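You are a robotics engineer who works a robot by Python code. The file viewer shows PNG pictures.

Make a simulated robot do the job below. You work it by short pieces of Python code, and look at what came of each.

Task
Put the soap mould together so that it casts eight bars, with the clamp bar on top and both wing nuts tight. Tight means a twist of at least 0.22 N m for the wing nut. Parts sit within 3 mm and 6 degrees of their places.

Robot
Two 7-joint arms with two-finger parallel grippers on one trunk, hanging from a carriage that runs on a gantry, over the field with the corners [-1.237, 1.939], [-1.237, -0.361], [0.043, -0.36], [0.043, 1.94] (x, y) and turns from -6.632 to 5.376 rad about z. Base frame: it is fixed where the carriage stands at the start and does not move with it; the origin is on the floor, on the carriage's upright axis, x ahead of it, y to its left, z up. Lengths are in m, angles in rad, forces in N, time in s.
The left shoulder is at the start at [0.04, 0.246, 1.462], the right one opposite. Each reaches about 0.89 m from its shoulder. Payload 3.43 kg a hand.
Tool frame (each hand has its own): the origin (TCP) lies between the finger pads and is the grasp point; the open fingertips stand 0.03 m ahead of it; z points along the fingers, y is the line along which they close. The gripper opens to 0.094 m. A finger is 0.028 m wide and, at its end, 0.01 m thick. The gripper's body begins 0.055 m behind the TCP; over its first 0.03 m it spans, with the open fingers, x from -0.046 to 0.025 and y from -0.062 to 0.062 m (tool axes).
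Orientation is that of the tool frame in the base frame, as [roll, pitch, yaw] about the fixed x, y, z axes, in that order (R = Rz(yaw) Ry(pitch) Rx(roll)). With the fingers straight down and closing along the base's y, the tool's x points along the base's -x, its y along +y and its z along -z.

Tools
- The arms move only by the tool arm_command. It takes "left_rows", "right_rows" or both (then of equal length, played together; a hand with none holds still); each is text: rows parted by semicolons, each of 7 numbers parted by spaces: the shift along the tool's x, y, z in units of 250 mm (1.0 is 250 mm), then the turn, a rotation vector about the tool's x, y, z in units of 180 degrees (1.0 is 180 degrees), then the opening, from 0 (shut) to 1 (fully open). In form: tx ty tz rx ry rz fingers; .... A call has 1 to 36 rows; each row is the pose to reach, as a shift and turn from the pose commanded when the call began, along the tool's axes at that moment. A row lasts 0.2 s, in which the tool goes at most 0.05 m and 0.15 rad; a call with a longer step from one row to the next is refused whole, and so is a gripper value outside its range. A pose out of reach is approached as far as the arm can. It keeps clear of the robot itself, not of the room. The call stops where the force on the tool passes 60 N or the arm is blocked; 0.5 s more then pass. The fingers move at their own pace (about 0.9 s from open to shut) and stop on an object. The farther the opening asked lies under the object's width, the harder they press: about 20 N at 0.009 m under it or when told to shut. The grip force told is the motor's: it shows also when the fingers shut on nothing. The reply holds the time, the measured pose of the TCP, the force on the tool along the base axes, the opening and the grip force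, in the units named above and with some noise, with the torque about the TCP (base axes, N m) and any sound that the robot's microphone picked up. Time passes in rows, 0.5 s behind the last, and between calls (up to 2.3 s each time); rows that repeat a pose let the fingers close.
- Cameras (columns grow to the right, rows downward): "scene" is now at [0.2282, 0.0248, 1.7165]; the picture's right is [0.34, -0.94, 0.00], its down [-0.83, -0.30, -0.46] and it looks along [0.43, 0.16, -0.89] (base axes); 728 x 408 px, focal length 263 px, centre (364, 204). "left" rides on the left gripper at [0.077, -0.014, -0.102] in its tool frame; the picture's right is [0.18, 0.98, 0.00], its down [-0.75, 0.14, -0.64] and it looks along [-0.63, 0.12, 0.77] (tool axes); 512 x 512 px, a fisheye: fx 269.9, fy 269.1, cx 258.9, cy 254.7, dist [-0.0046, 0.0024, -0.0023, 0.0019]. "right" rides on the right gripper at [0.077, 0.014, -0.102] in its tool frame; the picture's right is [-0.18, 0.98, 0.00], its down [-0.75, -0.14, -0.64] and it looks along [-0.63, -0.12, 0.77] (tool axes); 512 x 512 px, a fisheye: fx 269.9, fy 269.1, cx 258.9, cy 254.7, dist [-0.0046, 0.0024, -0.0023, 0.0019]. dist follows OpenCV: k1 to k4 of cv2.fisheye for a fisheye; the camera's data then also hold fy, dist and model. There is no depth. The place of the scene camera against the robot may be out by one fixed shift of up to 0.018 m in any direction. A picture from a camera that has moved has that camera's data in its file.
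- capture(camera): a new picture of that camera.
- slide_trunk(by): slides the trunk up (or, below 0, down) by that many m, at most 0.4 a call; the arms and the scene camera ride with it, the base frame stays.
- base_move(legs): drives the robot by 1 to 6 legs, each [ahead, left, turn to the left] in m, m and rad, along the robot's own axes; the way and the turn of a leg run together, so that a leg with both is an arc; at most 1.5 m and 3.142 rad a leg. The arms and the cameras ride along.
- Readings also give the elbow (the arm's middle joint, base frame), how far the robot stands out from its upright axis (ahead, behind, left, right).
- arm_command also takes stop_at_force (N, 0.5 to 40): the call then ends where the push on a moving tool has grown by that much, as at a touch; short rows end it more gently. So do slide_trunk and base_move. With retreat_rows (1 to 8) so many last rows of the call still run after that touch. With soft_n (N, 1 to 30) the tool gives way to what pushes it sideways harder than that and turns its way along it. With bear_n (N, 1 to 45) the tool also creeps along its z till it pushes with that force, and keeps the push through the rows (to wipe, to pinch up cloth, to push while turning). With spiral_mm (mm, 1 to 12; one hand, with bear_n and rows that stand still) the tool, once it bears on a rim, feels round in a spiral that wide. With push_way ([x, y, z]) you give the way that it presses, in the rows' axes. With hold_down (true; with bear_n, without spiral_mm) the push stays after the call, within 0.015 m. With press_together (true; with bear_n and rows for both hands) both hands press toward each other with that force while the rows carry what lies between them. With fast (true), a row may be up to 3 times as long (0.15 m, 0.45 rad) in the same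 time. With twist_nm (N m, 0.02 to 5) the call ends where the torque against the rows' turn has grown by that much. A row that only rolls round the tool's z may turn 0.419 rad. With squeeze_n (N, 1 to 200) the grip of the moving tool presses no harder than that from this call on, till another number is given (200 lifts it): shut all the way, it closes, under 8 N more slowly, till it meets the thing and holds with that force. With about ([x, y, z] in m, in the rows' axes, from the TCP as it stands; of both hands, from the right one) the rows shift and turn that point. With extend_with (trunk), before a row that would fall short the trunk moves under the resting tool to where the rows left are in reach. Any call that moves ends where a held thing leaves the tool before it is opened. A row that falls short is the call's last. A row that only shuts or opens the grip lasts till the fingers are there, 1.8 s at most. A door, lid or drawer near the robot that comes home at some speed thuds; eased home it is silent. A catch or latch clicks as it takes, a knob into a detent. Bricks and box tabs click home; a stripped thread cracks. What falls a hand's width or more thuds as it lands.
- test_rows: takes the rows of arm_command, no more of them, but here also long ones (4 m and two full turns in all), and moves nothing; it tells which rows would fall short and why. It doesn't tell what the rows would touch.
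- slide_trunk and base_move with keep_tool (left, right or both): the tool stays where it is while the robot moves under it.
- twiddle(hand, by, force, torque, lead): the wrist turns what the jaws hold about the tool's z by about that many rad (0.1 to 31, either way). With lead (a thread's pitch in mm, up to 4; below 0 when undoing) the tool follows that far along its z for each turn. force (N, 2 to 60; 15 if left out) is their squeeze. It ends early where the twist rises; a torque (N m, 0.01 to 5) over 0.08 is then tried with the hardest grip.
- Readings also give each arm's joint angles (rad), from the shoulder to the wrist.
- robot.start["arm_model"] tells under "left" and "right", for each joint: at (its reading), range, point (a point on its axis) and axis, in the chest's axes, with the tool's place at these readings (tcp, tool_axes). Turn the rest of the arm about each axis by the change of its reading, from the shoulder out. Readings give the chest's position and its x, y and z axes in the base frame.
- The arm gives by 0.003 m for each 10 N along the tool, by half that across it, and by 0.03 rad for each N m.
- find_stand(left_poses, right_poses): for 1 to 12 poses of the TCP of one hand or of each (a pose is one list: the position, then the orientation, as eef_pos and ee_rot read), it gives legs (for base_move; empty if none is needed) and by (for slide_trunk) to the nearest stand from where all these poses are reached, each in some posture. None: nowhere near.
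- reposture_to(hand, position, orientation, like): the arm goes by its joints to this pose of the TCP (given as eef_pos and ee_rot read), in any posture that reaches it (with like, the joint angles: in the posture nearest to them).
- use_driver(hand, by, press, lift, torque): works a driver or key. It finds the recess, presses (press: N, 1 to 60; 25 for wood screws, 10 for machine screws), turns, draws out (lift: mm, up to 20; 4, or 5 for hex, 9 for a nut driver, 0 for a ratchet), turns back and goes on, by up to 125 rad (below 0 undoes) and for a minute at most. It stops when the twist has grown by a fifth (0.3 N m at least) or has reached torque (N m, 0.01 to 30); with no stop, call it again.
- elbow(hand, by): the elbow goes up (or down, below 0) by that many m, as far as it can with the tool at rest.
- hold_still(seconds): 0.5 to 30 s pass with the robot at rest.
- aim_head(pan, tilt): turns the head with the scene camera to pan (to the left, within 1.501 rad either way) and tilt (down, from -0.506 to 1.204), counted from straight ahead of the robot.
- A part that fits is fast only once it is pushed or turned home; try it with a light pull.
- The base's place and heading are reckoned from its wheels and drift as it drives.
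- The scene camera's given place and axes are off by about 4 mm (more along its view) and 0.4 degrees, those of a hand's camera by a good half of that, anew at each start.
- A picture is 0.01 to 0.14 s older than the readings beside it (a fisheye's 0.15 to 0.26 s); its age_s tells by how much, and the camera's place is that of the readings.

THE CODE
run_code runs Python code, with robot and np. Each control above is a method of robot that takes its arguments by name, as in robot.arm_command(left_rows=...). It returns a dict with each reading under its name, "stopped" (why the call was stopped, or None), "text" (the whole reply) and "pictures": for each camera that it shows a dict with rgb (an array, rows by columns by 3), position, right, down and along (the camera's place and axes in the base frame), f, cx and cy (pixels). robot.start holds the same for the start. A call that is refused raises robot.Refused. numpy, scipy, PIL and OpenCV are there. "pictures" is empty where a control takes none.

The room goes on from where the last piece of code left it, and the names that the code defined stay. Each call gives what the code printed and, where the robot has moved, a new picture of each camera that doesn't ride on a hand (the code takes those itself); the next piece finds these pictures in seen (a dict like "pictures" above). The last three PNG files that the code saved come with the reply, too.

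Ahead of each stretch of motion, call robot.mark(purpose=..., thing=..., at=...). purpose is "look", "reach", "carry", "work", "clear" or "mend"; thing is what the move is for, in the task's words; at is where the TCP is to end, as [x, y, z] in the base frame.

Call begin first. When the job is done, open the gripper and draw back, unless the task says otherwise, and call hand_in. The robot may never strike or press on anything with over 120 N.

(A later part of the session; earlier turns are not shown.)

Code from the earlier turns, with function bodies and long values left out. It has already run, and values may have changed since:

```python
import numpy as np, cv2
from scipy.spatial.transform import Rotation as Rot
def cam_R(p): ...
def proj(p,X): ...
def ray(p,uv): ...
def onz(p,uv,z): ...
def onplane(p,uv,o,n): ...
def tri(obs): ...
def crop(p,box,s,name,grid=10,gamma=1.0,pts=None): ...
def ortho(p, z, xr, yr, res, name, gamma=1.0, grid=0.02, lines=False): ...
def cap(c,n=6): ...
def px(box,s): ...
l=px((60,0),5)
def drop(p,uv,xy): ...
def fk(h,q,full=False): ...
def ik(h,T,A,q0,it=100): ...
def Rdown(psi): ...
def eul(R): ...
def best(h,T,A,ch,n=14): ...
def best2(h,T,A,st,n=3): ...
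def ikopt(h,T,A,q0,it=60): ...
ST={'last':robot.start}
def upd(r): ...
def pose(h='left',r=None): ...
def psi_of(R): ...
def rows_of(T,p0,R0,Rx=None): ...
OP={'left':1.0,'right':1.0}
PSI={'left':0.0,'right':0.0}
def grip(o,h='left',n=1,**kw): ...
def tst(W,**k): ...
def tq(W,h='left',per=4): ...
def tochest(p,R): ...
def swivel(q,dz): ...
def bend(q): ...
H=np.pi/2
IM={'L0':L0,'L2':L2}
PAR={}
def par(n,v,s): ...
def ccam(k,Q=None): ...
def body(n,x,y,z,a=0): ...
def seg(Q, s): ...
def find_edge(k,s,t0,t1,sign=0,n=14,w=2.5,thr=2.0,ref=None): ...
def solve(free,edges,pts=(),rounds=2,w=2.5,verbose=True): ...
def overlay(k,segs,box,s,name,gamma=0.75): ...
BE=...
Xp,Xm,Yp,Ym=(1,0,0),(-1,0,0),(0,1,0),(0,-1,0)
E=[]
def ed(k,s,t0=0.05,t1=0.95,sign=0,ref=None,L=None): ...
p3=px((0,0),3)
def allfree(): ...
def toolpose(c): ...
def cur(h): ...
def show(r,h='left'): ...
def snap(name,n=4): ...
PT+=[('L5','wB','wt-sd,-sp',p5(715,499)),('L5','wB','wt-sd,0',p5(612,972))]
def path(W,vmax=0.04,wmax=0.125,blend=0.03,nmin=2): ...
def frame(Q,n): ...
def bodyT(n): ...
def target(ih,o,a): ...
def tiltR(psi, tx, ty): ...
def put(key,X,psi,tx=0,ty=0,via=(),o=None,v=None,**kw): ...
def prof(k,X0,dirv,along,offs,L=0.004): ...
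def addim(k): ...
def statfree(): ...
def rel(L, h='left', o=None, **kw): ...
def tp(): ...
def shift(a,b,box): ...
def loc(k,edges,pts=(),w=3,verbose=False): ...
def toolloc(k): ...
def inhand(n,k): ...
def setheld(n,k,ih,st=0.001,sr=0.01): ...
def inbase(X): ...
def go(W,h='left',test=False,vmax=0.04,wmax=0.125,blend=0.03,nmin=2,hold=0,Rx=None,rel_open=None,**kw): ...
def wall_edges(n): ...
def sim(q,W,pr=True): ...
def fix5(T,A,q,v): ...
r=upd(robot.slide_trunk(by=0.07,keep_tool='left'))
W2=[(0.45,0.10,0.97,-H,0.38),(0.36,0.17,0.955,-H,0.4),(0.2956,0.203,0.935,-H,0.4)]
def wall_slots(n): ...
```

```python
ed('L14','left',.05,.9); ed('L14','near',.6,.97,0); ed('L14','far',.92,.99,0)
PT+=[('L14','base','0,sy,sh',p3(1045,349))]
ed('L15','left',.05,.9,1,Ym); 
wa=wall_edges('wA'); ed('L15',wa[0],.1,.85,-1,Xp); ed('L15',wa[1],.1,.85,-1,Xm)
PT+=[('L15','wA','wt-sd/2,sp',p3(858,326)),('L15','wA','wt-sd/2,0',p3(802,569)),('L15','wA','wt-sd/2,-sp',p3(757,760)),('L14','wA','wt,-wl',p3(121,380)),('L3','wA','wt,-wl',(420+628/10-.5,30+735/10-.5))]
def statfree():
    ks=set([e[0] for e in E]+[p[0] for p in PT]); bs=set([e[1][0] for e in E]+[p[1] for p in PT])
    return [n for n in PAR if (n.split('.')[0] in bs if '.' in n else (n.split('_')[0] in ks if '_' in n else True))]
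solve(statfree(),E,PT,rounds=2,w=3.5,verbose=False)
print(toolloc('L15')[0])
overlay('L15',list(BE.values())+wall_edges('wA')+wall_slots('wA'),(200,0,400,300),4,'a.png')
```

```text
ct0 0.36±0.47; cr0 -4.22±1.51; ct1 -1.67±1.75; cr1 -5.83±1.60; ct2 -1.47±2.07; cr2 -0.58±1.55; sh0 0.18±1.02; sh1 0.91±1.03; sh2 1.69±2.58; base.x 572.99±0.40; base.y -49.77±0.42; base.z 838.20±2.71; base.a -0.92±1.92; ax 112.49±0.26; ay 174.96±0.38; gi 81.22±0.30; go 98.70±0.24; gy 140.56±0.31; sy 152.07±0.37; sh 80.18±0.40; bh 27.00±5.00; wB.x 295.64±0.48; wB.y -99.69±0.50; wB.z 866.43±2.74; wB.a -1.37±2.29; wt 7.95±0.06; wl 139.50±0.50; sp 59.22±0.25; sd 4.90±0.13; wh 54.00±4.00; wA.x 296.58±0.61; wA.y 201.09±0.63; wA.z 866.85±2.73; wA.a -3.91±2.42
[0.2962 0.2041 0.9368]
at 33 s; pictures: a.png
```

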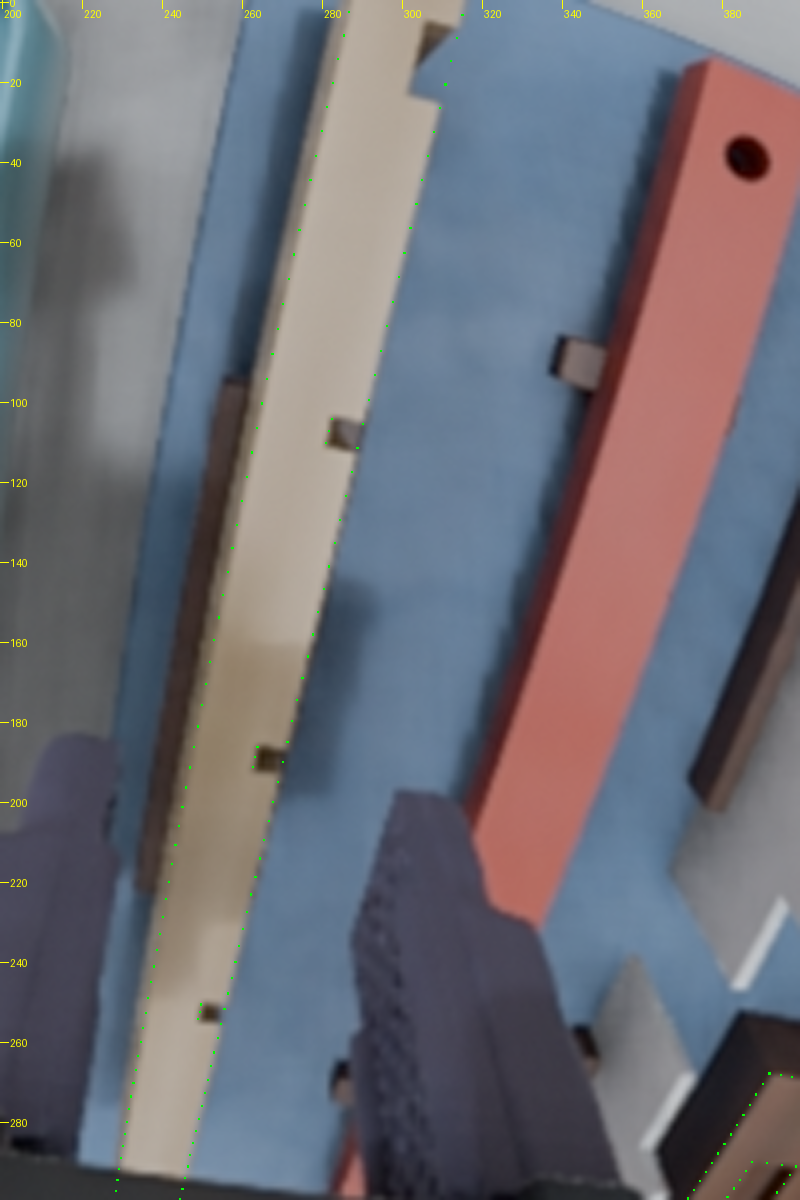

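```python
EST={}
def est(k): EST['t']=ST['last']['time']; EST['p']=toolloc(k)
def cur(h):
    p,R=(EST['p'] if EST.get('t')==ST['last']['time'] else tp()) if h=='left' else pose(h)
    a=psi_of(R); a+=2*np.pi*np.round((PSI[h]-a)/(2*np.pi)); return p,R,a
def go(W,h='left',test=False,vmax=0.04,wmax=0.125,blend=0.03,nmin=2,hold=0,Rx=None,rel_open=None,shut=None,**kw):
    p,R,a=cur(h); o=OP[h] if rel_open is None else rel_open
    T=path([list(p)+[a,o]]+[list(w) for w in W],vmax,wmax,blend,nmin)
    if hold: T=np.vstack([T]+[T[-1:]]*hold)
    if shut is not None: T=np.vstack([T,T[-1:]]); T[-1,4]=shut
    rows=rows_of(T,p,R,Rx)
    if rel_open is not None: rows='0 0 0 0 0 0 %.4f; '%rel_open+rows
    if test:
        r=robot.test_rows(**{h+'_rows':rows}); print(len(T),'rows:',r['text']); return T
    r=upd(robot.arm_command(**{h+'_rows':rows},**kw)); OP[h]=T[-1,4]; PSI[h]=T[-1,3]
    show(r,h); return r
est('L15')
robot.mark(purpose='reach',thing='second long wall',at=[0.2966,0.2011,0.867])
go([(0.2966,0.2011,0.89,-H-0.003,0.34),(0.2966,0.2011,0.867,-H-0.003,0.32,0.015)],vmax=0.03,shut=0)
snap('L16')
overlay('L16',wall_edges('wA')+wall_slots('wA'),(200,0,400,300),4,'a.png')
```

```text
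t 35.5 stop None | p [0.296  0.1988 0.866 ] psi -90.37 tilt [-0.26 -0.28] F [0.4, -0.7, 0.1] T [0.03, 0.0, 0.03] w 0.0203 gf 20.0 q [-0.57  0.04  0.38  1.68 -0.55 -1.09 -1.13]
at 36 s; pictures: scene, a.png
```

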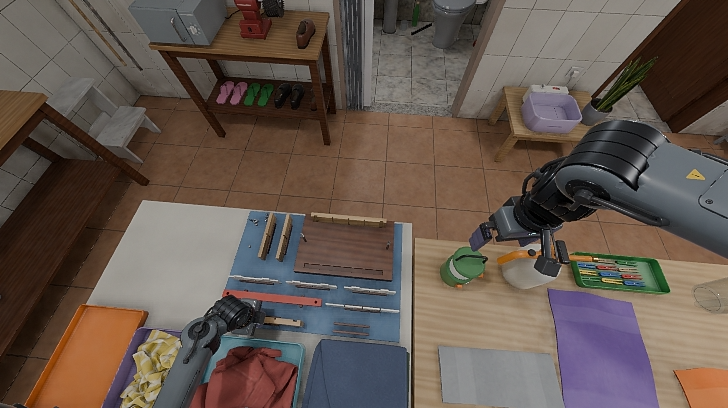

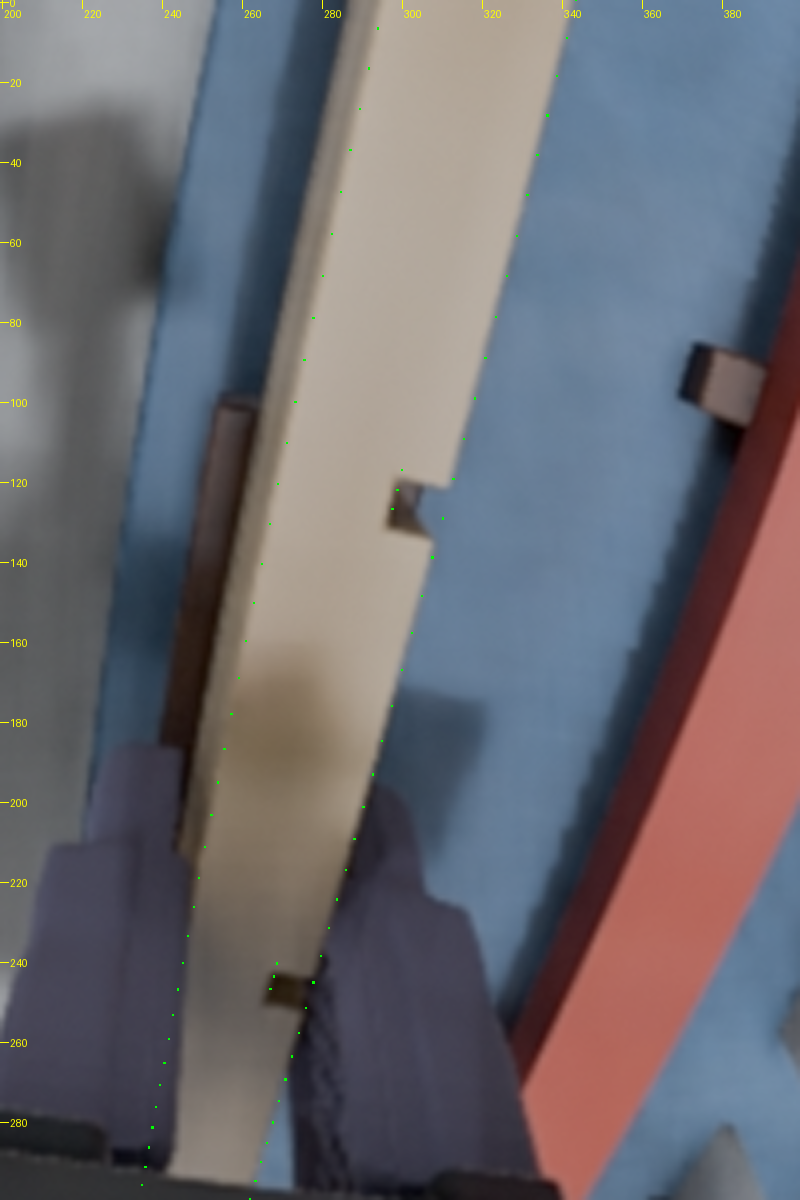

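```python
G=frame(PAR,'base')(-(PAR['gi']+PAR['go'])/2,0,0); print(G)
robot.mark(purpose='carry',thing='second long wall',at=[G[0],G[1]-0.001,0.887])
p,_=tp()
key=np.array([0.0012,-0.0003,0.0535])
put(key,G+[0,0,0.008],-H+PAR['base.a'],0.0,-0.2,via=[(p[0],p[1],0.892,-H-0.004,0,0.012),(0.30,0.195,0.945,-H,0),(0.38,0.09,0.952,-H,0),(0.478,-0.045,0.945,-H,0),(G[0],G[1]-0.001,0.92,-H,0,0.025)],v=0.012,blend=0.02)
snap('L17')
par('es',0.1215,0.003); par('ew',0.0067,0.002); par('ed',0.005,0.002)
PT+=[('L14','wF','wt,-wl',p3(1260,457)),('L14','wF','-wt,-wl',p3(1298,478)),('L14','wF','wt-sd,-sp',p3(1163,690)),('L14','wF','wt-sd,0',p3(1090,822)),('L14','wF','wt-ed,-es-ew',p3(1253,499)),('L14','wF','wt-ed,-es+ew',p3(1238,537))]
wf=wall_edges('wF'); ed('L14',wf[1],.02,.5,-1,Xp); ed('L14',wf[0],.15,.5,1,Xp)
PT+=[('L15','wA','wt-ed,es-ew',(200+410/4-.5,95/4-.5))]
solve(statfree(),E,PT,rounds=2,verbose=False)
overlay('L17',list(BE.values())+wf+wall_slots('wF'),(0,0,512,300),3,'a.png')
```

```text
[ 0.483  -0.0497  0.8382]
t 39.1 stop None | p [ 0.4847 -0.0508  0.8999] psi -89.85 tilt [ 0.13 -0.17] F [0.5, 0.3, -1.4] T [-0.03, 0.02, -0.02] w 0.0202 gf 20.1 q [ 0.06  0.08 -0.23  1.32 -0.39 -1.34 -0.71]
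   key at [ 0.4845 -0.0497  0.8464] err mm [ 1.51 -0.06  0.2 ] dpsi 0.20
ct0 0.37±0.47; cr0 -4.19±1.51; ct1 -1.77±1.70; cr1 -5.81±1.59; ct2 -1.33±2.01; cr2 -0.67±1.54; sh0 0.14±1.02; sh1 0.95±1.03; sh2 1.60±2.58; base.x 572.99±0.40; base.y -49.77±0.42; base.z 838.01±2.62; base.a -0.87±1.91; ax 112.50±0.26; ay 174.97±0.38; gi 81.23±0.30; go 98.72±0.24; gy 140.57±0.31; sy 152.07±0.36; sh 80.21±0.40; bh 27.00±5.00; wB.x 295.63±0.48; wB.y -99.74±0.50; wB.z 866.32±2.64; wB.a -1.23±2.28; wt 7.93±0.05; wl 139.70±0.43; sp 59.17±0.23; sd 4.85±0.13; wh 54.00±4.00; wF.x 661.12±0.86; wF.y -49.32±0.71; wF.z 889.70±2.77; wF.a 3136.59±3.69; wA.x 296.60±0.61; wA.y 201.21±0.61; wA.z 866.88±2.63; wA.a -3.27±2.38; es 121.70±0.42; ew 6.20±0.25; ed 4.45±0.22
at 39 s; pictures: scene, a.png
```

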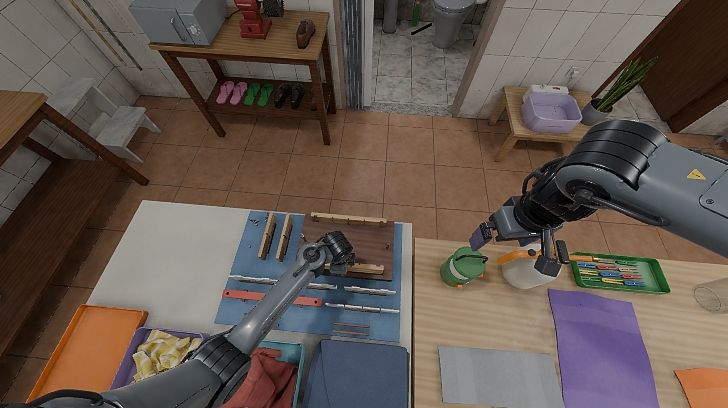

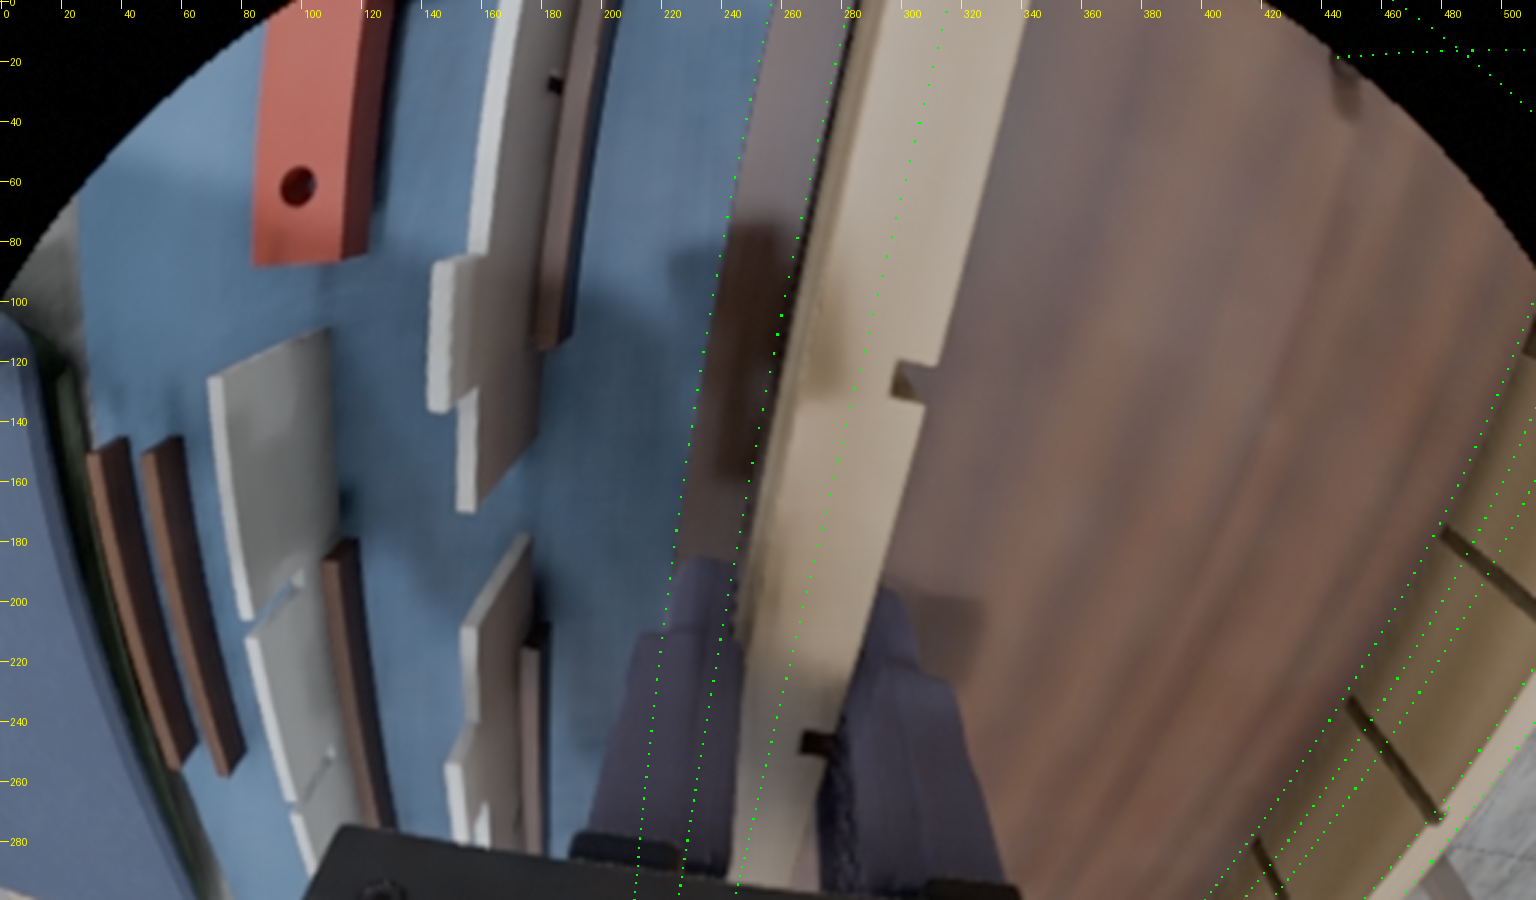

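```python
ed('L17','near',.53,.85,0); ed('L17',wf[0],.42,.62,1,Xp); ed('L17',wf[1],.5,.65,-1,Xp)
par('hh',0.0498,0.001)
PT+=[('L17','wF','wt,-sp,-hh',p3(1444,532)),('L17','wF','wt,0,-hh',p3(1350,701)),('L17','wF','wt,0,0',p3(1434,821)),('L17','wF','wt,sp,-hh',p3(1256,845))]
solve(statfree(),E,PT,rounds=2,verbose=False)
k='L17'
ihA0=inhand('wA','L16'); print(ihA0[0],np.degrees(Rot.from_matrix(ihA0[1]).as_euler('xyz')))
fr=setheld('h',k,ihA0,sr=0.008); Eh=[]
HA=[('h','wt,-wl','wt,wl'),('h','-wt,-wl','-wt,wl'),('h','-wt,-wl,-wh','-wt,wl,-wh')]
ed(k,HA[0],.56,.84,-1,Xp,Eh); ed(k,HA[0],.1,.3,-1,Xp,Eh); ed(k,HA[1],.56,.84,1,Xp,Eh); ed(k,HA[2],.52,.9,1,Xp,Eh)
crop(IM[k],(230,100,330,300),6,'b.png',gamma=0.7)
Ph=[(k,'h','wt-sd,sp',p3(894,378)),(k,'h','wt-sd,0',p3(803,742))]
solve(fr,Eh,Ph,rounds=3,w=3,verbose=True)
f=frame(PAR,'h'); gc=(PAR['gi']+PAR['go'])/2; print('ends',[np.round((inbase(f(0,s_*PAR['wl'],-PAR['wh']))-[-gc,0,0])*1e3,2) for s_ in (-1,1)],toolloc(k)[0])
overlay(k,list(BE.values())+HA+wall_slots('h'),(200,0,360,300),4,'a.png',gamma=0.7)
offs=np.arange(-0.002,0.0046,0.00025)
print('mm  ',' '.join('%4.1f'%(o*1e3) for o in offs))
for y in (0.12,0.105,0.09,0.075,0.045,0.025,0.01):
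    pr=prof(k,frame(PAR,'base')(-PAR['go'],y,0),(1,0,0),(0,1,0),offs)
    print(y,' '.join('%4.0f'%v for v in pr[:,0]))
```

```text
ct0 0.30±0.44; cr0 -5.12±1.44; ct1 -2.05±1.69; cr1 -5.70±1.54; ct2 -1.60±2.00; cr2 -1.11±1.53; sh0 0.21±1.02; sh1 0.89±1.03; sh2 1.28±2.58; base.x 572.99±0.38; base.y -49.88±0.41; base.z 838.18±2.61; base.a -0.93±1.88; ax 112.49±0.25; ay 174.95±0.37; gi 81.23±0.29; go 98.69±0.23; gy 140.57±0.31; sy 152.04±0.36; sh 80.15±0.39; bh 27.00±5.00; wB.x 295.67±0.45; wB.y -100.02±0.47; wB.z 866.33±2.64; wB.a -0.59±2.25; wt 7.93±0.05; wl 139.97±0.39; sp 59.20±0.20; sd 4.84±0.13; wh 54.00±4.00; wF.x 661.77±0.71; wF.y -49.84±0.62; wF.z 889.59±2.67; wF.a 3140.19±3.35; wA.x 296.55±0.60; wA.y 201.15±0.59; wA.z 867.06±2.63; wA.a -2.77±2.35; es 121.93±0.38; ew 6.28±0.24; ed 4.47±0.22; hh 49.06±0.33
[ 0.002   0.0007 -0.0002] [-179.7162    0.1981   89.7995]
L17 ('h', 'wt,-wl', 'wt,wl') 13 med 0.01 sd 0.08
L17 ('h', '-wt,-wl', '-wt,wl') 12 med -0.09 sd 0.53
L17 ('h', '-wt,-wl,-wh', '-wt,wl,-wh') 14 med 0.01 sd 0.11
('L17', 'h', 'wt-sd,sp') [ 0.06 -0.01]
('L17', 'h', 'wt-sd,0') [-0.26 -0.14]
h.x 484.49±0.11; h.y -48.82±0.19; h.z 900.88±0.36; h.rx 2.42±5.96; h.ry 5.59±2.22; h.a 7.16±1.65
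ends [array([   2.29, -138.86,    8.36]), array([  0.03, 141.07,   9.04])] [ 0.4842 -0.0498  0.9001]
mm   -2.0 -1.8 -1.5 -1.2 -1.0 -0.8 -0.5 -0.2  0.0  0.3  0.5  0.7  1.0  1.3  1.5  1.7  2.0  2.3  2.5  2.8  3.0  3.3  3.5  3.8  4.0  4.2  4.5
0.12   72   72   72   72   72   72   68   59   46   32   22   20   28   42   58   73   84   91   96  100  104  108  110  110  108  107  107
0.105   89   89   88   88   89   87   82   71   56   39   26   22   28   41   57   73   85   93   99  103  106  108  109  108  106  105  105
0.09   86   86   86   86   87   85   80   69   54   40   28   22   25   35   49   64   78   89   96  101  105  107  108  108  106  105  104
0.075   62   63   63   64   64   63   59   52   42   31   21   17   19   27   42   59   75   88   95  100  103  105  106  105  103  102  102
0.045   25   25   25   25   25   24   22   21   18   16   14   14   16   21   32   46   61   75   86   94   98  100  100   99   97   96   95
0.025   21   21   21   20   20   19   19   20   23   25   27   29   31   34   41   51   63   76   87   95  101  103  103  102  100   99   98
0.01   42   42   42   42   41   40   38   35   33   31   29   30   31   34   39   46   56   66   76   84   89   92   92   91   90   90   90
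at 39 s; pictures: b.png, a.png
```

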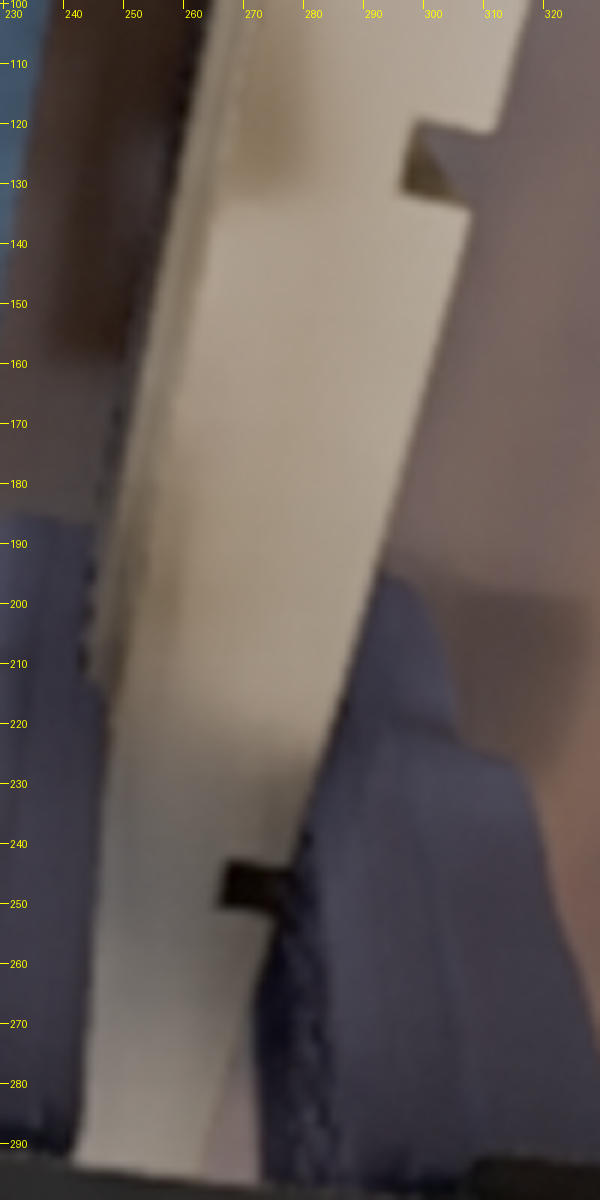

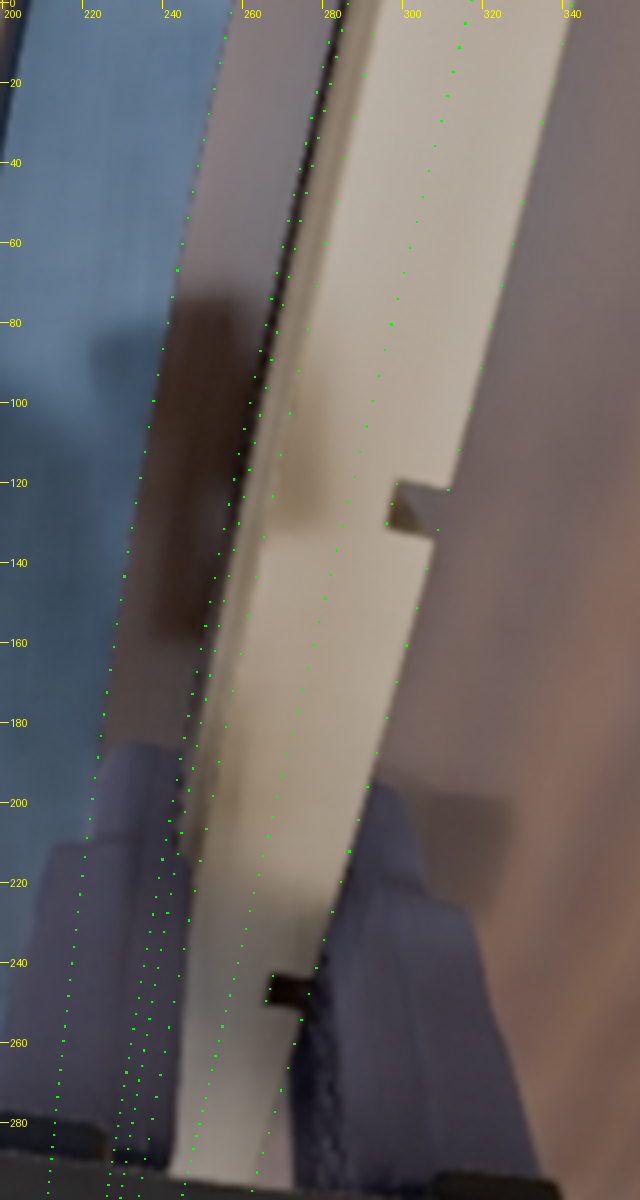

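```python
ihA=inhand('h','L17')
rel([(-0.7,-0.6,-2.5,-0.25),(-1.2,-1.1,-5.5,-0.44)])
def checkA(k):
    snap(k); Eb=[]; ed(k,'near',.53,.85,0,None,Eb); ed(k,wf[0],.42,.62,1,Xp,Eb); ed(k,wf[1],.5,.65,-1,Xp,Eb); ed(k,'no',.72,.92,-1,Xp,Eb)
    Pb=[]
    for e,uv in [('wt,-sp,-hh',p3(1444,532)),('wt,0,-hh',p3(1350,701)),('wt,0,0',p3(1434,821)),('wt,sp,-hh',p3(1256,845))]:
        Pb.append((k,'wF',e,track('L17',k,uv,frame(PAR,'wF')(*eval(e,{},PAR)))))
    loc(k,Eb,Pb,verbose=True)
    fr=setheld('h',k,ihA,st=0.0005,sr=0.004); Eh=[]
    ed(k,HA[0],.56,.84,-1,Xp,Eh); ed(k,HA[1],.56,.84,1,Xp,Eh); ed(k,HA[2],.52,.9,1,Xp,Eh)
    Ph=[(k,'h','wt-sd,sp',track('L17',k,p3(894,378))),(k,'h','wt-sd,0',track('L17',k,p3(803,742)))]
    solve(fr,Eh,Ph,rounds=2,w=2,verbose=False)
    f=frame(PAR,'h'); print('ends',[np.round((inbase(f(0,s_*PAR['wl'],-PAR['wh']))-[-gc,0,0])*1e3,2) for s_ in (-1,1)],toolloc(k)[0])
def track(a,b,uv,X=None,r=7):
    uv=np.array(uv,float); g=uv.copy()
    if X is not None: g=uv+proj(ccam(b),X)-proj(ccam(a),X)
    A=cv2.getRectSubPix(IM[a]['rgb'].mean(2).astype(np.float32),(2*r+1,2*r+1),tuple(map(float,uv)))
    Bi=IM[b]['rgb'].mean(2).astype(np.float32); bestv=None
    for st,rad in ((0.5,4),(0.1,0.5)):
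        cand=[(dx,dy) for dx in np.arange(-rad,rad+.01,st) for dy in np.arange(-rad,rad+.01,st)]
        sc=[np.corrcoef(A.ravel(),cv2.getRectSubPix(Bi,(2*r+1,2*r+1),(float(g[0]+dx),float(g[1]+dy))).ravel())[0,1] for dx,dy in cand]
        g=g+cand[int(np.argmax(sc))]
    return g
checkA('L18')
print('mm  ',' '.join('%4.1f'%(o*1e3) for o in offs))
for y in (0.115,0.09,0.075,0.045,0.025,0.01):
    pr=prof('L18',frame(PAR,'base')(-PAR['go'],y,0),(1,0,0),(0,1,0),offs)
    print(y,' '.join('%4.0f'%v for v in pr[:,0]))
```

```text
t 39.8 stop None | p [ 0.4826 -0.0496  0.8948] psi -90.35 tilt [ 0.2  -0.19] F [-0.2, 0.3, -1.6] T [-0.01, 0.05, -0.02] w 0.0202 gf 20.4 q [ 0.06  0.08 -0.24  1.31 -0.39 -1.32 -0.71]
L18 ('base', '-ax,-ay', '-ax,ay') 12 med -0.02 sd 0.68
L18 ('wF', 'wt,-wl', 'wt,wl') 13 med 0.30 sd 0.06
L18 ('wF', '-wt,-wl', '-wt,wl') 14 med 0.10 sd 0.12
L18 ('base', '-go,-gy', '-go,gy') 12 med 0.07 sd 0.31
('L18', 'wF', 'wt,-sp,-hh') [-0.04 -0.18]
('L18', 'wF', 'wt,0,-hh') [-0.35  0.63]
('L18', 'wF', 'wt,0,0') [-0.07 -0.84]
('L18', 'wF', 'wt,sp,-hh') [-0.23 -0.31]

h.x 482.83±0.11; h.y -47.90±0.17; h.z 897.11±0.30; h.rx -0.30±3.63; h.ry 2.46±2.22; h.a -2.03±1.55
ends [array([  -0.48, -138.09,    4.97]), array([ -0.17, 141.85,   4.89])] [ 0.4825 -0.0488  0.8964]
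mm   -2.0 -1.8 -1.5 -1.2 -1.0 -0.8 -0.5 -0.2  0.0  0.3  0.5  0.7  1.0  1.3  1.5  1.7  2.0  2.3  2.5  2.8  3.0  3.3  3.5  3.8  4.0  4.2  4.5
0.115   88   86   84   81   78   77   75   73   69   64   62   65   74   84   92   99  104  108  110  111  110  108  107  107  110  115  122
0.09   83   81   79   78   77   77   75   72   66   60   58   62   71   83   92   98  103  106  107  106  105  103  103  105  109  115  123
0.075   58   58   57   57   57   57   56   53   50   48   51   62   76   88   96  101  104  106  106  105  103  103  104  106  110  115  121
0.045   28   28   28   28   28   27   26   26   28   36   48   63   77   87   94   98   99   98   97   95   95   95   97  101  104  108  112
0.025   19   18   18   17   16   16   18   23   32   45   61   76   88   98  103  105  105  104  102  101  101  101  103  106  109  113  118
0.01   40   40   40   40   38   36   35   35   38   45   56   67   76   83   86   87   87   87   86   86   87   89   92   94   97  100  103
at 40 s; pictures: scene
```

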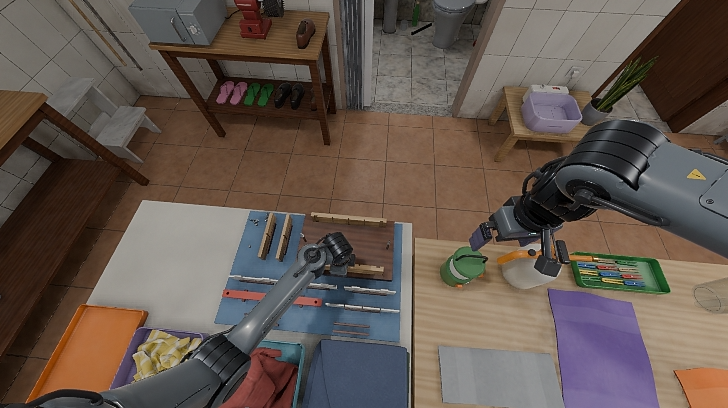

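```python
feat=[((298,187),0.828),((254,264),0.828),((343,259),0.828),((210,378),0.860),((241,616),0.860),((248,637),0.860),((434,262),0.872),((428,411),0.872),((459,510),0.860),((88,456),0.826),((145,455),0.826),((176,768),0.826),((226,775),0.826),((325,562),0.826),((557,348),0.826),((447,765),0.872),((556,84),0.835),((1444,532),0.838),((1434,821),0.889),((1350,701),0.838),((1346,90),0.838)]
def relloc(a,b,feat,extra=()):
    ca=ccam(a); Pb=[]
    for uv,z in feat:
        X=onz(ca,uv,z); Pb.append((b,'W',repr(tuple(map(float,X))),track(a,b,uv,X,6)))
    loc(b,list(extra),Pb,verbose=False)
    print('res',np.round([np.linalg.norm(proj(ccam(b),eval(p[2]))-p[3]) for p in Pb],1))
    pa,Ra=toolloc(a); pb,Rb=toolloc(b); print('moved mm',(pb-pa)*1e3,'rot deg',np.degrees(Rot.from_matrix(Rb@Ra.T).as_rotvec()))
body('W',0,0,0)
relloc('L17','L18',[(p3(*uv),z) for uv,z in feat])
setheld('h','L18',ihA); f=frame(PAR,'h'); print('ends',[np.round((inbase(f(0,s_*PAR['wl'],-PAR['wh']))-[-gc,0,0])*1e3,2) for s_ in (-1,1)])
for y in (0.115,0.09,0.075,0.045,0.025,0.01):
    pr=prof('L18',frame(PAR,'base')(-PAR['go'],y,0),(1,0,0),(0,1,0),offs)
    print(y,' '.join('%4.0f'%v for v in pr[:,0]))
overlay('L18',list(BE.values())+wf+HA,(0,0,512,300),3,'a.png')
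```

```text
res [0.1 0.3 0.1 0.1 0.  0.2 0.4 0.6 0.3 0.2 0.2 0.1 0.1 0.2 0.6 0.2 0.6 0.1 0.5 0.2 3.4]
moved mm [-1.4877 -0.3911 -3.6703] rot deg [-0.0769 -0.0485  0.0074]
ends [array([   0.87, -139.32,    4.88]), array([ -1.43, 140.61,   5.18])]
0.115   80   77   76   74   72   68   64   63   68   78   88   95  101  106  109  111  112  110  108  107  108  111  117  125  135  146  154
0.09   79   78   77   76   74   69   63   59   60   67   77   87   95  100  104  106  106  106  104  103  104  107  112  119  128  138  148
0.075   62   62   62   62   61   58   54   51   52   62   76   88   96  101  105  107  107  105  104  103  104  106  109  115  121  127  135
0.045   25   25   26   25   25   23   24   27   35   48   63   77   87   94   98   99   99   97   96   95   96   98  101  105  108  111  113
0.025   18   18   17   17   16   16   19   25   35   49   65   80   91   99  103  105  104  103  101  100  100  101  103  106  110  115  121
0.01   39   39   38   38   37   35   33   33   36   44   54   65   76   83   87   89   90   89   88   88   89   91   94   96   99  102  106
at 40 s; pictures: a.png
```

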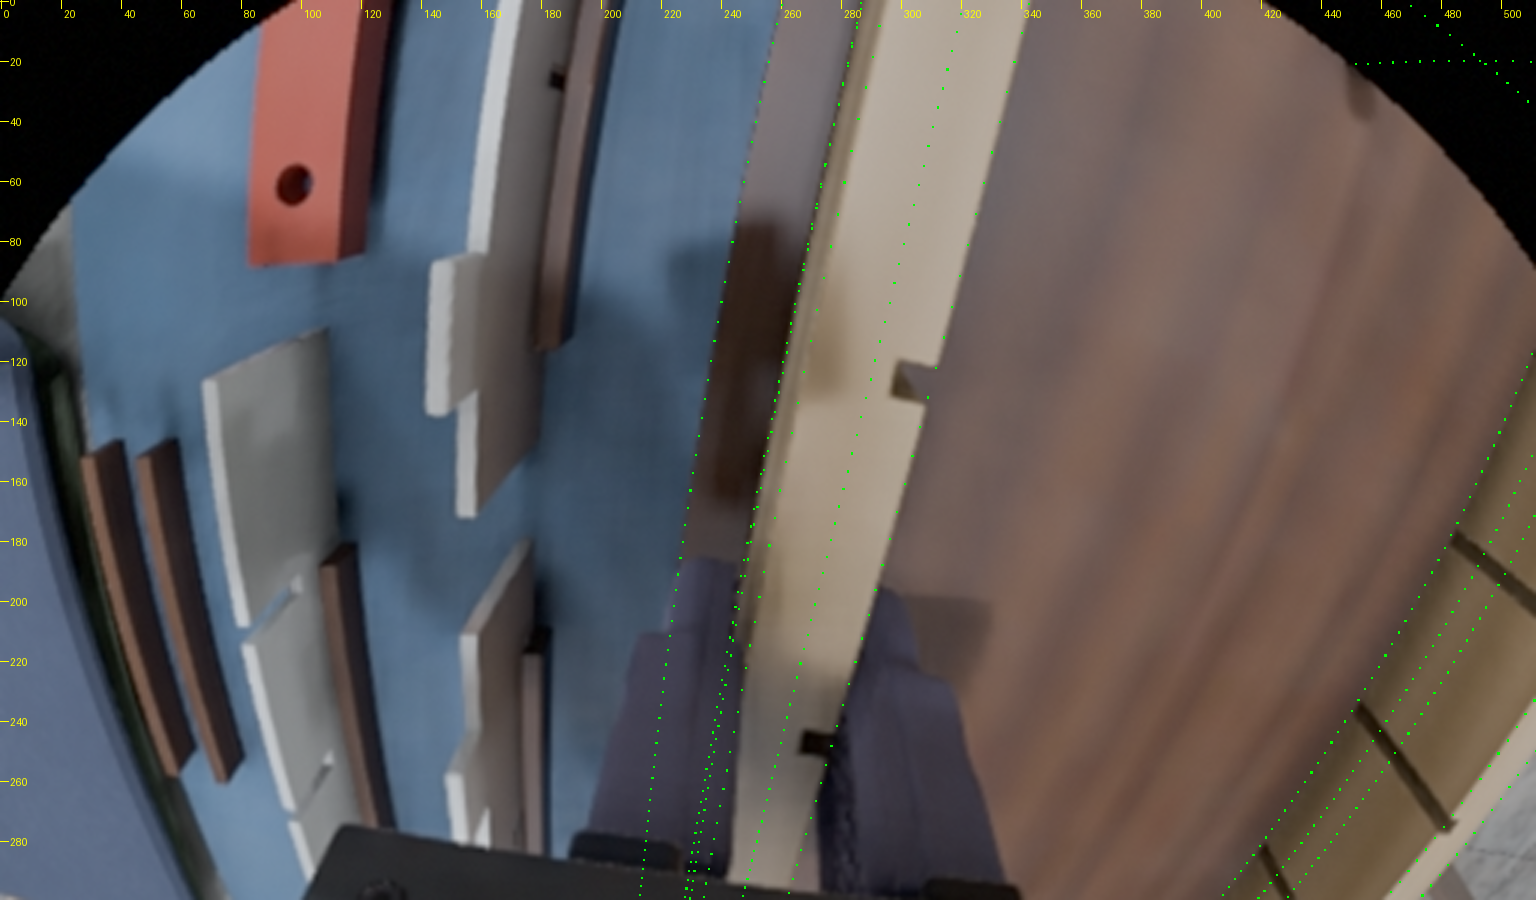

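```python
show(upd(robot.hold_still(seconds=0.5)))
snap('L19')
relloc('L17','L19',[(p3(*uv),z) for uv,z in feat[:-1]])
setheld('h','L19',ihA); f=frame(PAR,'h'); print('ends',[np.round((inbase(f(0,s_*PAR['wl'],-PAR['wh']))-[-gc,0,0])*1e3,2) for s_ in (-1,1)])
print('mm  ',' '.join('%4.1f'%(o*1e3) for o in offs))
for y in (0.115,0.09,0.075,0.045,0.025,0.01):
    pr=prof('L19',frame(PAR,'base')(-PAR['go'],y,0),(1,0,0),(0,1,0),offs)
    print(y,' '.join('%4.0f'%v for v in pr[:,0]))
for k in ('L17','L18','L19'): print(k,IM[k]['age_s'],toolpose(IM[k])[0],np.degrees(psi_of(toolpose(IM[k])[1])),toolloc(k)[0],np.degrees(psi_of(toolloc(k)[1])))
```

```text
t 40.3 stop None | p [ 0.4829 -0.0515  0.8936] psi -90.37 tilt [ 0.22 -0.18] F [0.5, 0.2, -2.5] T [0.04, -0.02, 0.02] w 0.0202 gf 20.1 q [ 0.06  0.08 -0.24  1.3  -0.39 -1.32 -0.71]

res [0.2 0.4 0.3 0.2 0.2 0.2 0.1 0.2 0.1 0.3 0.2 0.1 0.1 0.3 0.1 0.2 0.1 0.1 0.1 0.1]
moved mm [-1.5752 -0.9388 -5.5685] rot deg [-0.1295 -0.0705 -0.5165]
ends [array([  -0.47, -139.92,    3.11]), array([ -0.2 , 140.01,   3.15])]
mm   -2.0 -1.8 -1.5 -1.2 -1.0 -0.8 -0.5 -0.2  0.0  0.3  0.5  0.7  1.0  1.3  1.5  1.7  2.0  2.3  2.5  2.8  3.0  3.3  3.5  3.8  4.0  4.2  4.5
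0.115   87   86   85   85   85   83   77   64   46   34   34   48   66   81   90   96  100  104  107  108  108  106  105  105  107  112  119
0.09   84   83   83   83   83   82   75   62   48   38   39   50   65   78   87   93   97  100  101  101  100   99   99  101  105  112  120
0.075   62   62   63   63   63   62   57   49   40   35   41   55   71   84   91   97  100  102  102  101   99   99  100  102  106  112  118
0.045   24   23   23   23   23   22   20   21   25   34   48   62   75   85   91   95   96   96   94   93   92   93   96   99  103  106  109
0.025   19   19   18   18   17   17   18   22   30   42   57   71   84   92   97   99   99   98   97   96   96   97   99  102  106  111  118
0.01   32   32   32   32   31   30   29   30   34   42   53   64   73   79   83   85   85   85   84   85   86   88   91   93   96   99  103
L17 0.184 [ 0.4845 -0.0506  0.9004] -89.82832451411188 [ 0.4842 -0.0498  0.9001] -89.79398409680886
L18 0.165 [ 0.4819 -0.0495  0.8947] -90.35936160534506 [ 0.4827 -0.0502  0.8964] -89.78666593068053
L19 0.173 [ 0.4828 -0.0512  0.8939] -90.30049050428721 [ 0.4826 -0.0507  0.8945] -90.3106567514006
at 40 s; pictures: scene
```

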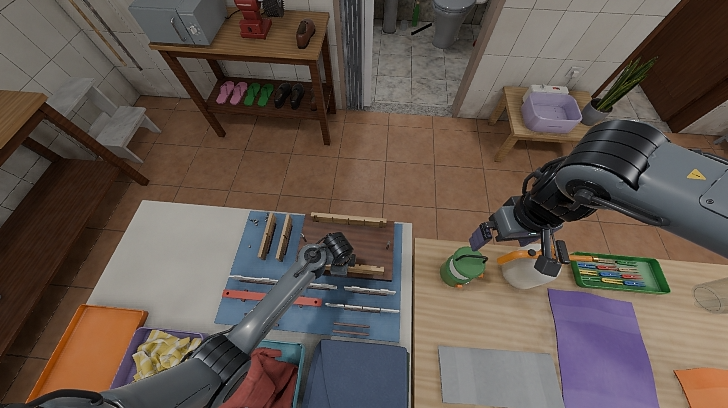

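```python
rel([(0.35,0,-1.5,0.03)]+[(0.35,0,-z,0.03) for z in (3,4.5,6,7.5,9,10.5,12)],stop_at_force=7)
```

```text
t 42.2 stop stopped in row 7 (left hand): the force on the tool changed by as much as was asked; the commanded pose now lies on the row's line, as far along as the tool got | p [ 0.4838 -0.0518  0.8883] psi -90.30 tilt [ 0.2  -0.16] F [-1.5, -0.1, 0.8] T [0.12, 0.02, 0.11] w 0.0202 gf 20.4 q [ 0.07  0.08 -0.25  1.28 -0.38 -1.3  -0.71]
    ["stopped in row 7 (left hand): the force on the tool changed by as much as was asked; the commanded pose now lies on the row's line, as far along as the tool got"]
at 42 s; pictures: scene
```

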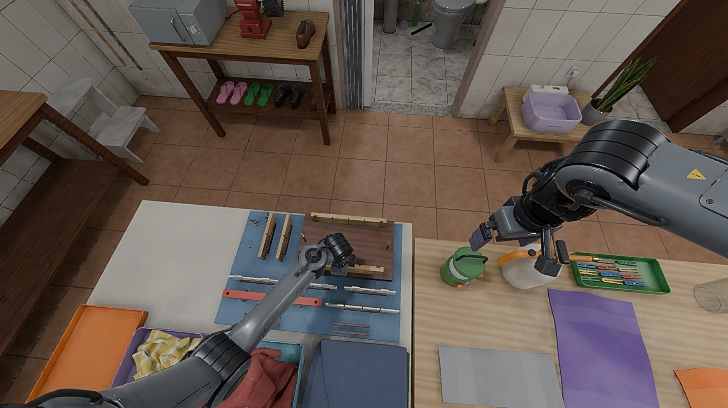

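```python
snap('L20')
relloc('L17','L20',[(p3(*uv),z) for uv,z in feat[:-1]])
print(shift('L19','L20',(290,112,315,140)),shift('L19','L20',(262,238,276,256)))
setheld('h','L20',ihA); f=frame(PAR,'h'); print('ends',[np.round((inbase(f(0,s_*PAR['wl'],-PAR['wh']))-[-gc,0,0])*1e3,2) for s_ in (-1,1)])
R20=cap('right'); crop(R20,(340,80,512,240),7,'a.png',gamma=0.7)
```

```text
res [0.4 0.9 0.5 0.2 0.2 0.1 0.2 0.4 0.1 0.5 0.5 0.4 0.4 0.4 0.2 0.  0.4 0.2 0.2 0.1]
moved mm [ -0.8288  -1.5548 -12.0316] rot deg [-0.1029 -0.0277 -0.4689]
[-0.006  -0.0882] [ 0.1782 -0.1195]
ends [array([   0.35, -140.51,   -3.42]), array([  0.39, 139.42,  -3.24])]
at 42 s; pictures: a.png
```

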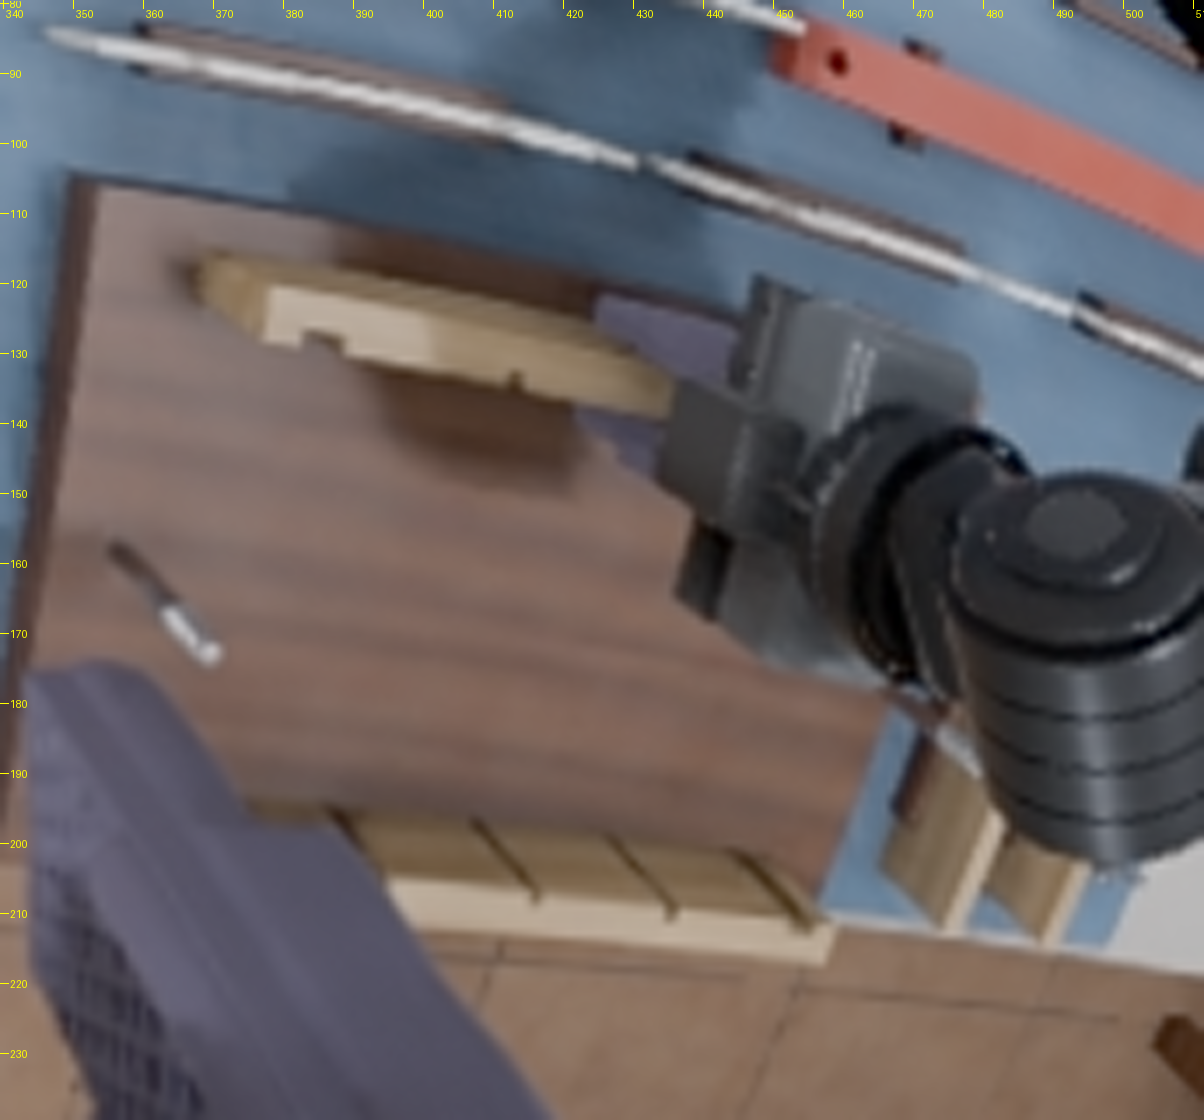

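```python
body('e1',0.581,0.187,0.861); body('e2',0.581,0.251,0.861); par('et',0.006,0.001); par('el',0.0855,0.002); par('eh',0.05,0.002); par('nd',0.0045,0.001)
def end_edges(n): return [(n,'-el,et','el,et'),(n,'-el,-et','el,-et'),(n,'-el,-et','-el,et'),(n,'el,-et','el,et')]
for n in ('e1','e2'):
    ee=end_edges(n); ed('L0',ee[1],.05,.95,1,Yp); ed('L0',ee[0],.05,.95,-1,Yp); ed('L0',ee[2],.25,.75,0); 
ed('L2',end_edges('e1')[0],.45,.95,-1,Yp); ed('L2',end_edges('e1')[3],.25,.75,0)
PT+=[('L0','e1','0,-et+nd/2',l(634,549)),('L0','e2','0,-et+nd/2',l(943,586)),('L2','e1','0,-et+nd',p3(1292,170)),('L14','e1','0,-et+nd',p3(1079,55)),('L14','e1','el,-et',p3(1331,187)),('L14','e1','el,et',p3(1340,157)),('L2','e2','0,-et+nd',p3(1421,208))]
solve(statfree(),E,PT,rounds=2,w=3.5,verbose=False)
p,_=tp(); PSI['left']=-H
W1=[(p[0],p[1],0.935,-H,0.34),(0.495,0.0,0.97,-1.3,0.34),(0.515,0.075,0.975,-0.75,0.33)]
W2=[(0.545,0.16,0.965,-0.15,0.32),(0.556,0.187,0.93,0,0.32)]
go(W1+W2+[(0.556,0.187,0.864,0,0.3)],test=True,rel_open=0.34);
```

```text
ct0 0.32±0.43; cr0 -5.07±1.42; ct1 -1.84±1.60; cr1 -5.80±1.52; ct2 -1.82±1.89; cr2 -1.10±1.52; sh0 0.27±1.01; sh1 0.85±1.02; sh2 0.89±2.17; base.x 572.97±0.38; base.y -49.89±0.41; base.z 838.51±2.45; base.a -1.00±1.86; ax 112.47±0.25; ay 174.92±0.37; gi 81.23±0.29; go 98.69±0.23; gy 140.55±0.30; sy 152.02±0.36; sh 80.15±0.39; bh 27.00±5.00; wB.x 295.68±0.45; wB.y -100.01±0.47; wB.z 866.63±2.48; wB.a -0.67±2.23; wt 7.93±0.05; wl 139.96±0.39; sp 59.20±0.20; sd 4.84±0.13; wh 54.00±4.00; wF.x 661.76±0.71; wF.y -49.85±0.61; wF.z 889.89±2.52; wF.a 3140.18±3.30; wA.x 296.59±0.60; wA.y 201.13±0.59; wA.z 867.39±2.47; wA.a -2.86±2.34; es 121.93±0.38; ew 6.27±0.24; ed 4.47±0.22; hh 49.06±0.33; e1.x 581.09±0.57; e1.y 185.23±0.57; e1.z 858.60±2.48; e1.a -0.95±3.31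; e2.x 580.90±0.70; e2.y 250.27±0.68; e2.z 858.67±2.57; e2.a 0.73±3.85; et 5.97±0.09; el 86.44±0.28; eh 50.00±2.00; nd 4.34±0.34
17 rows: every row is in reach
at 42 s; pictures: scene
```

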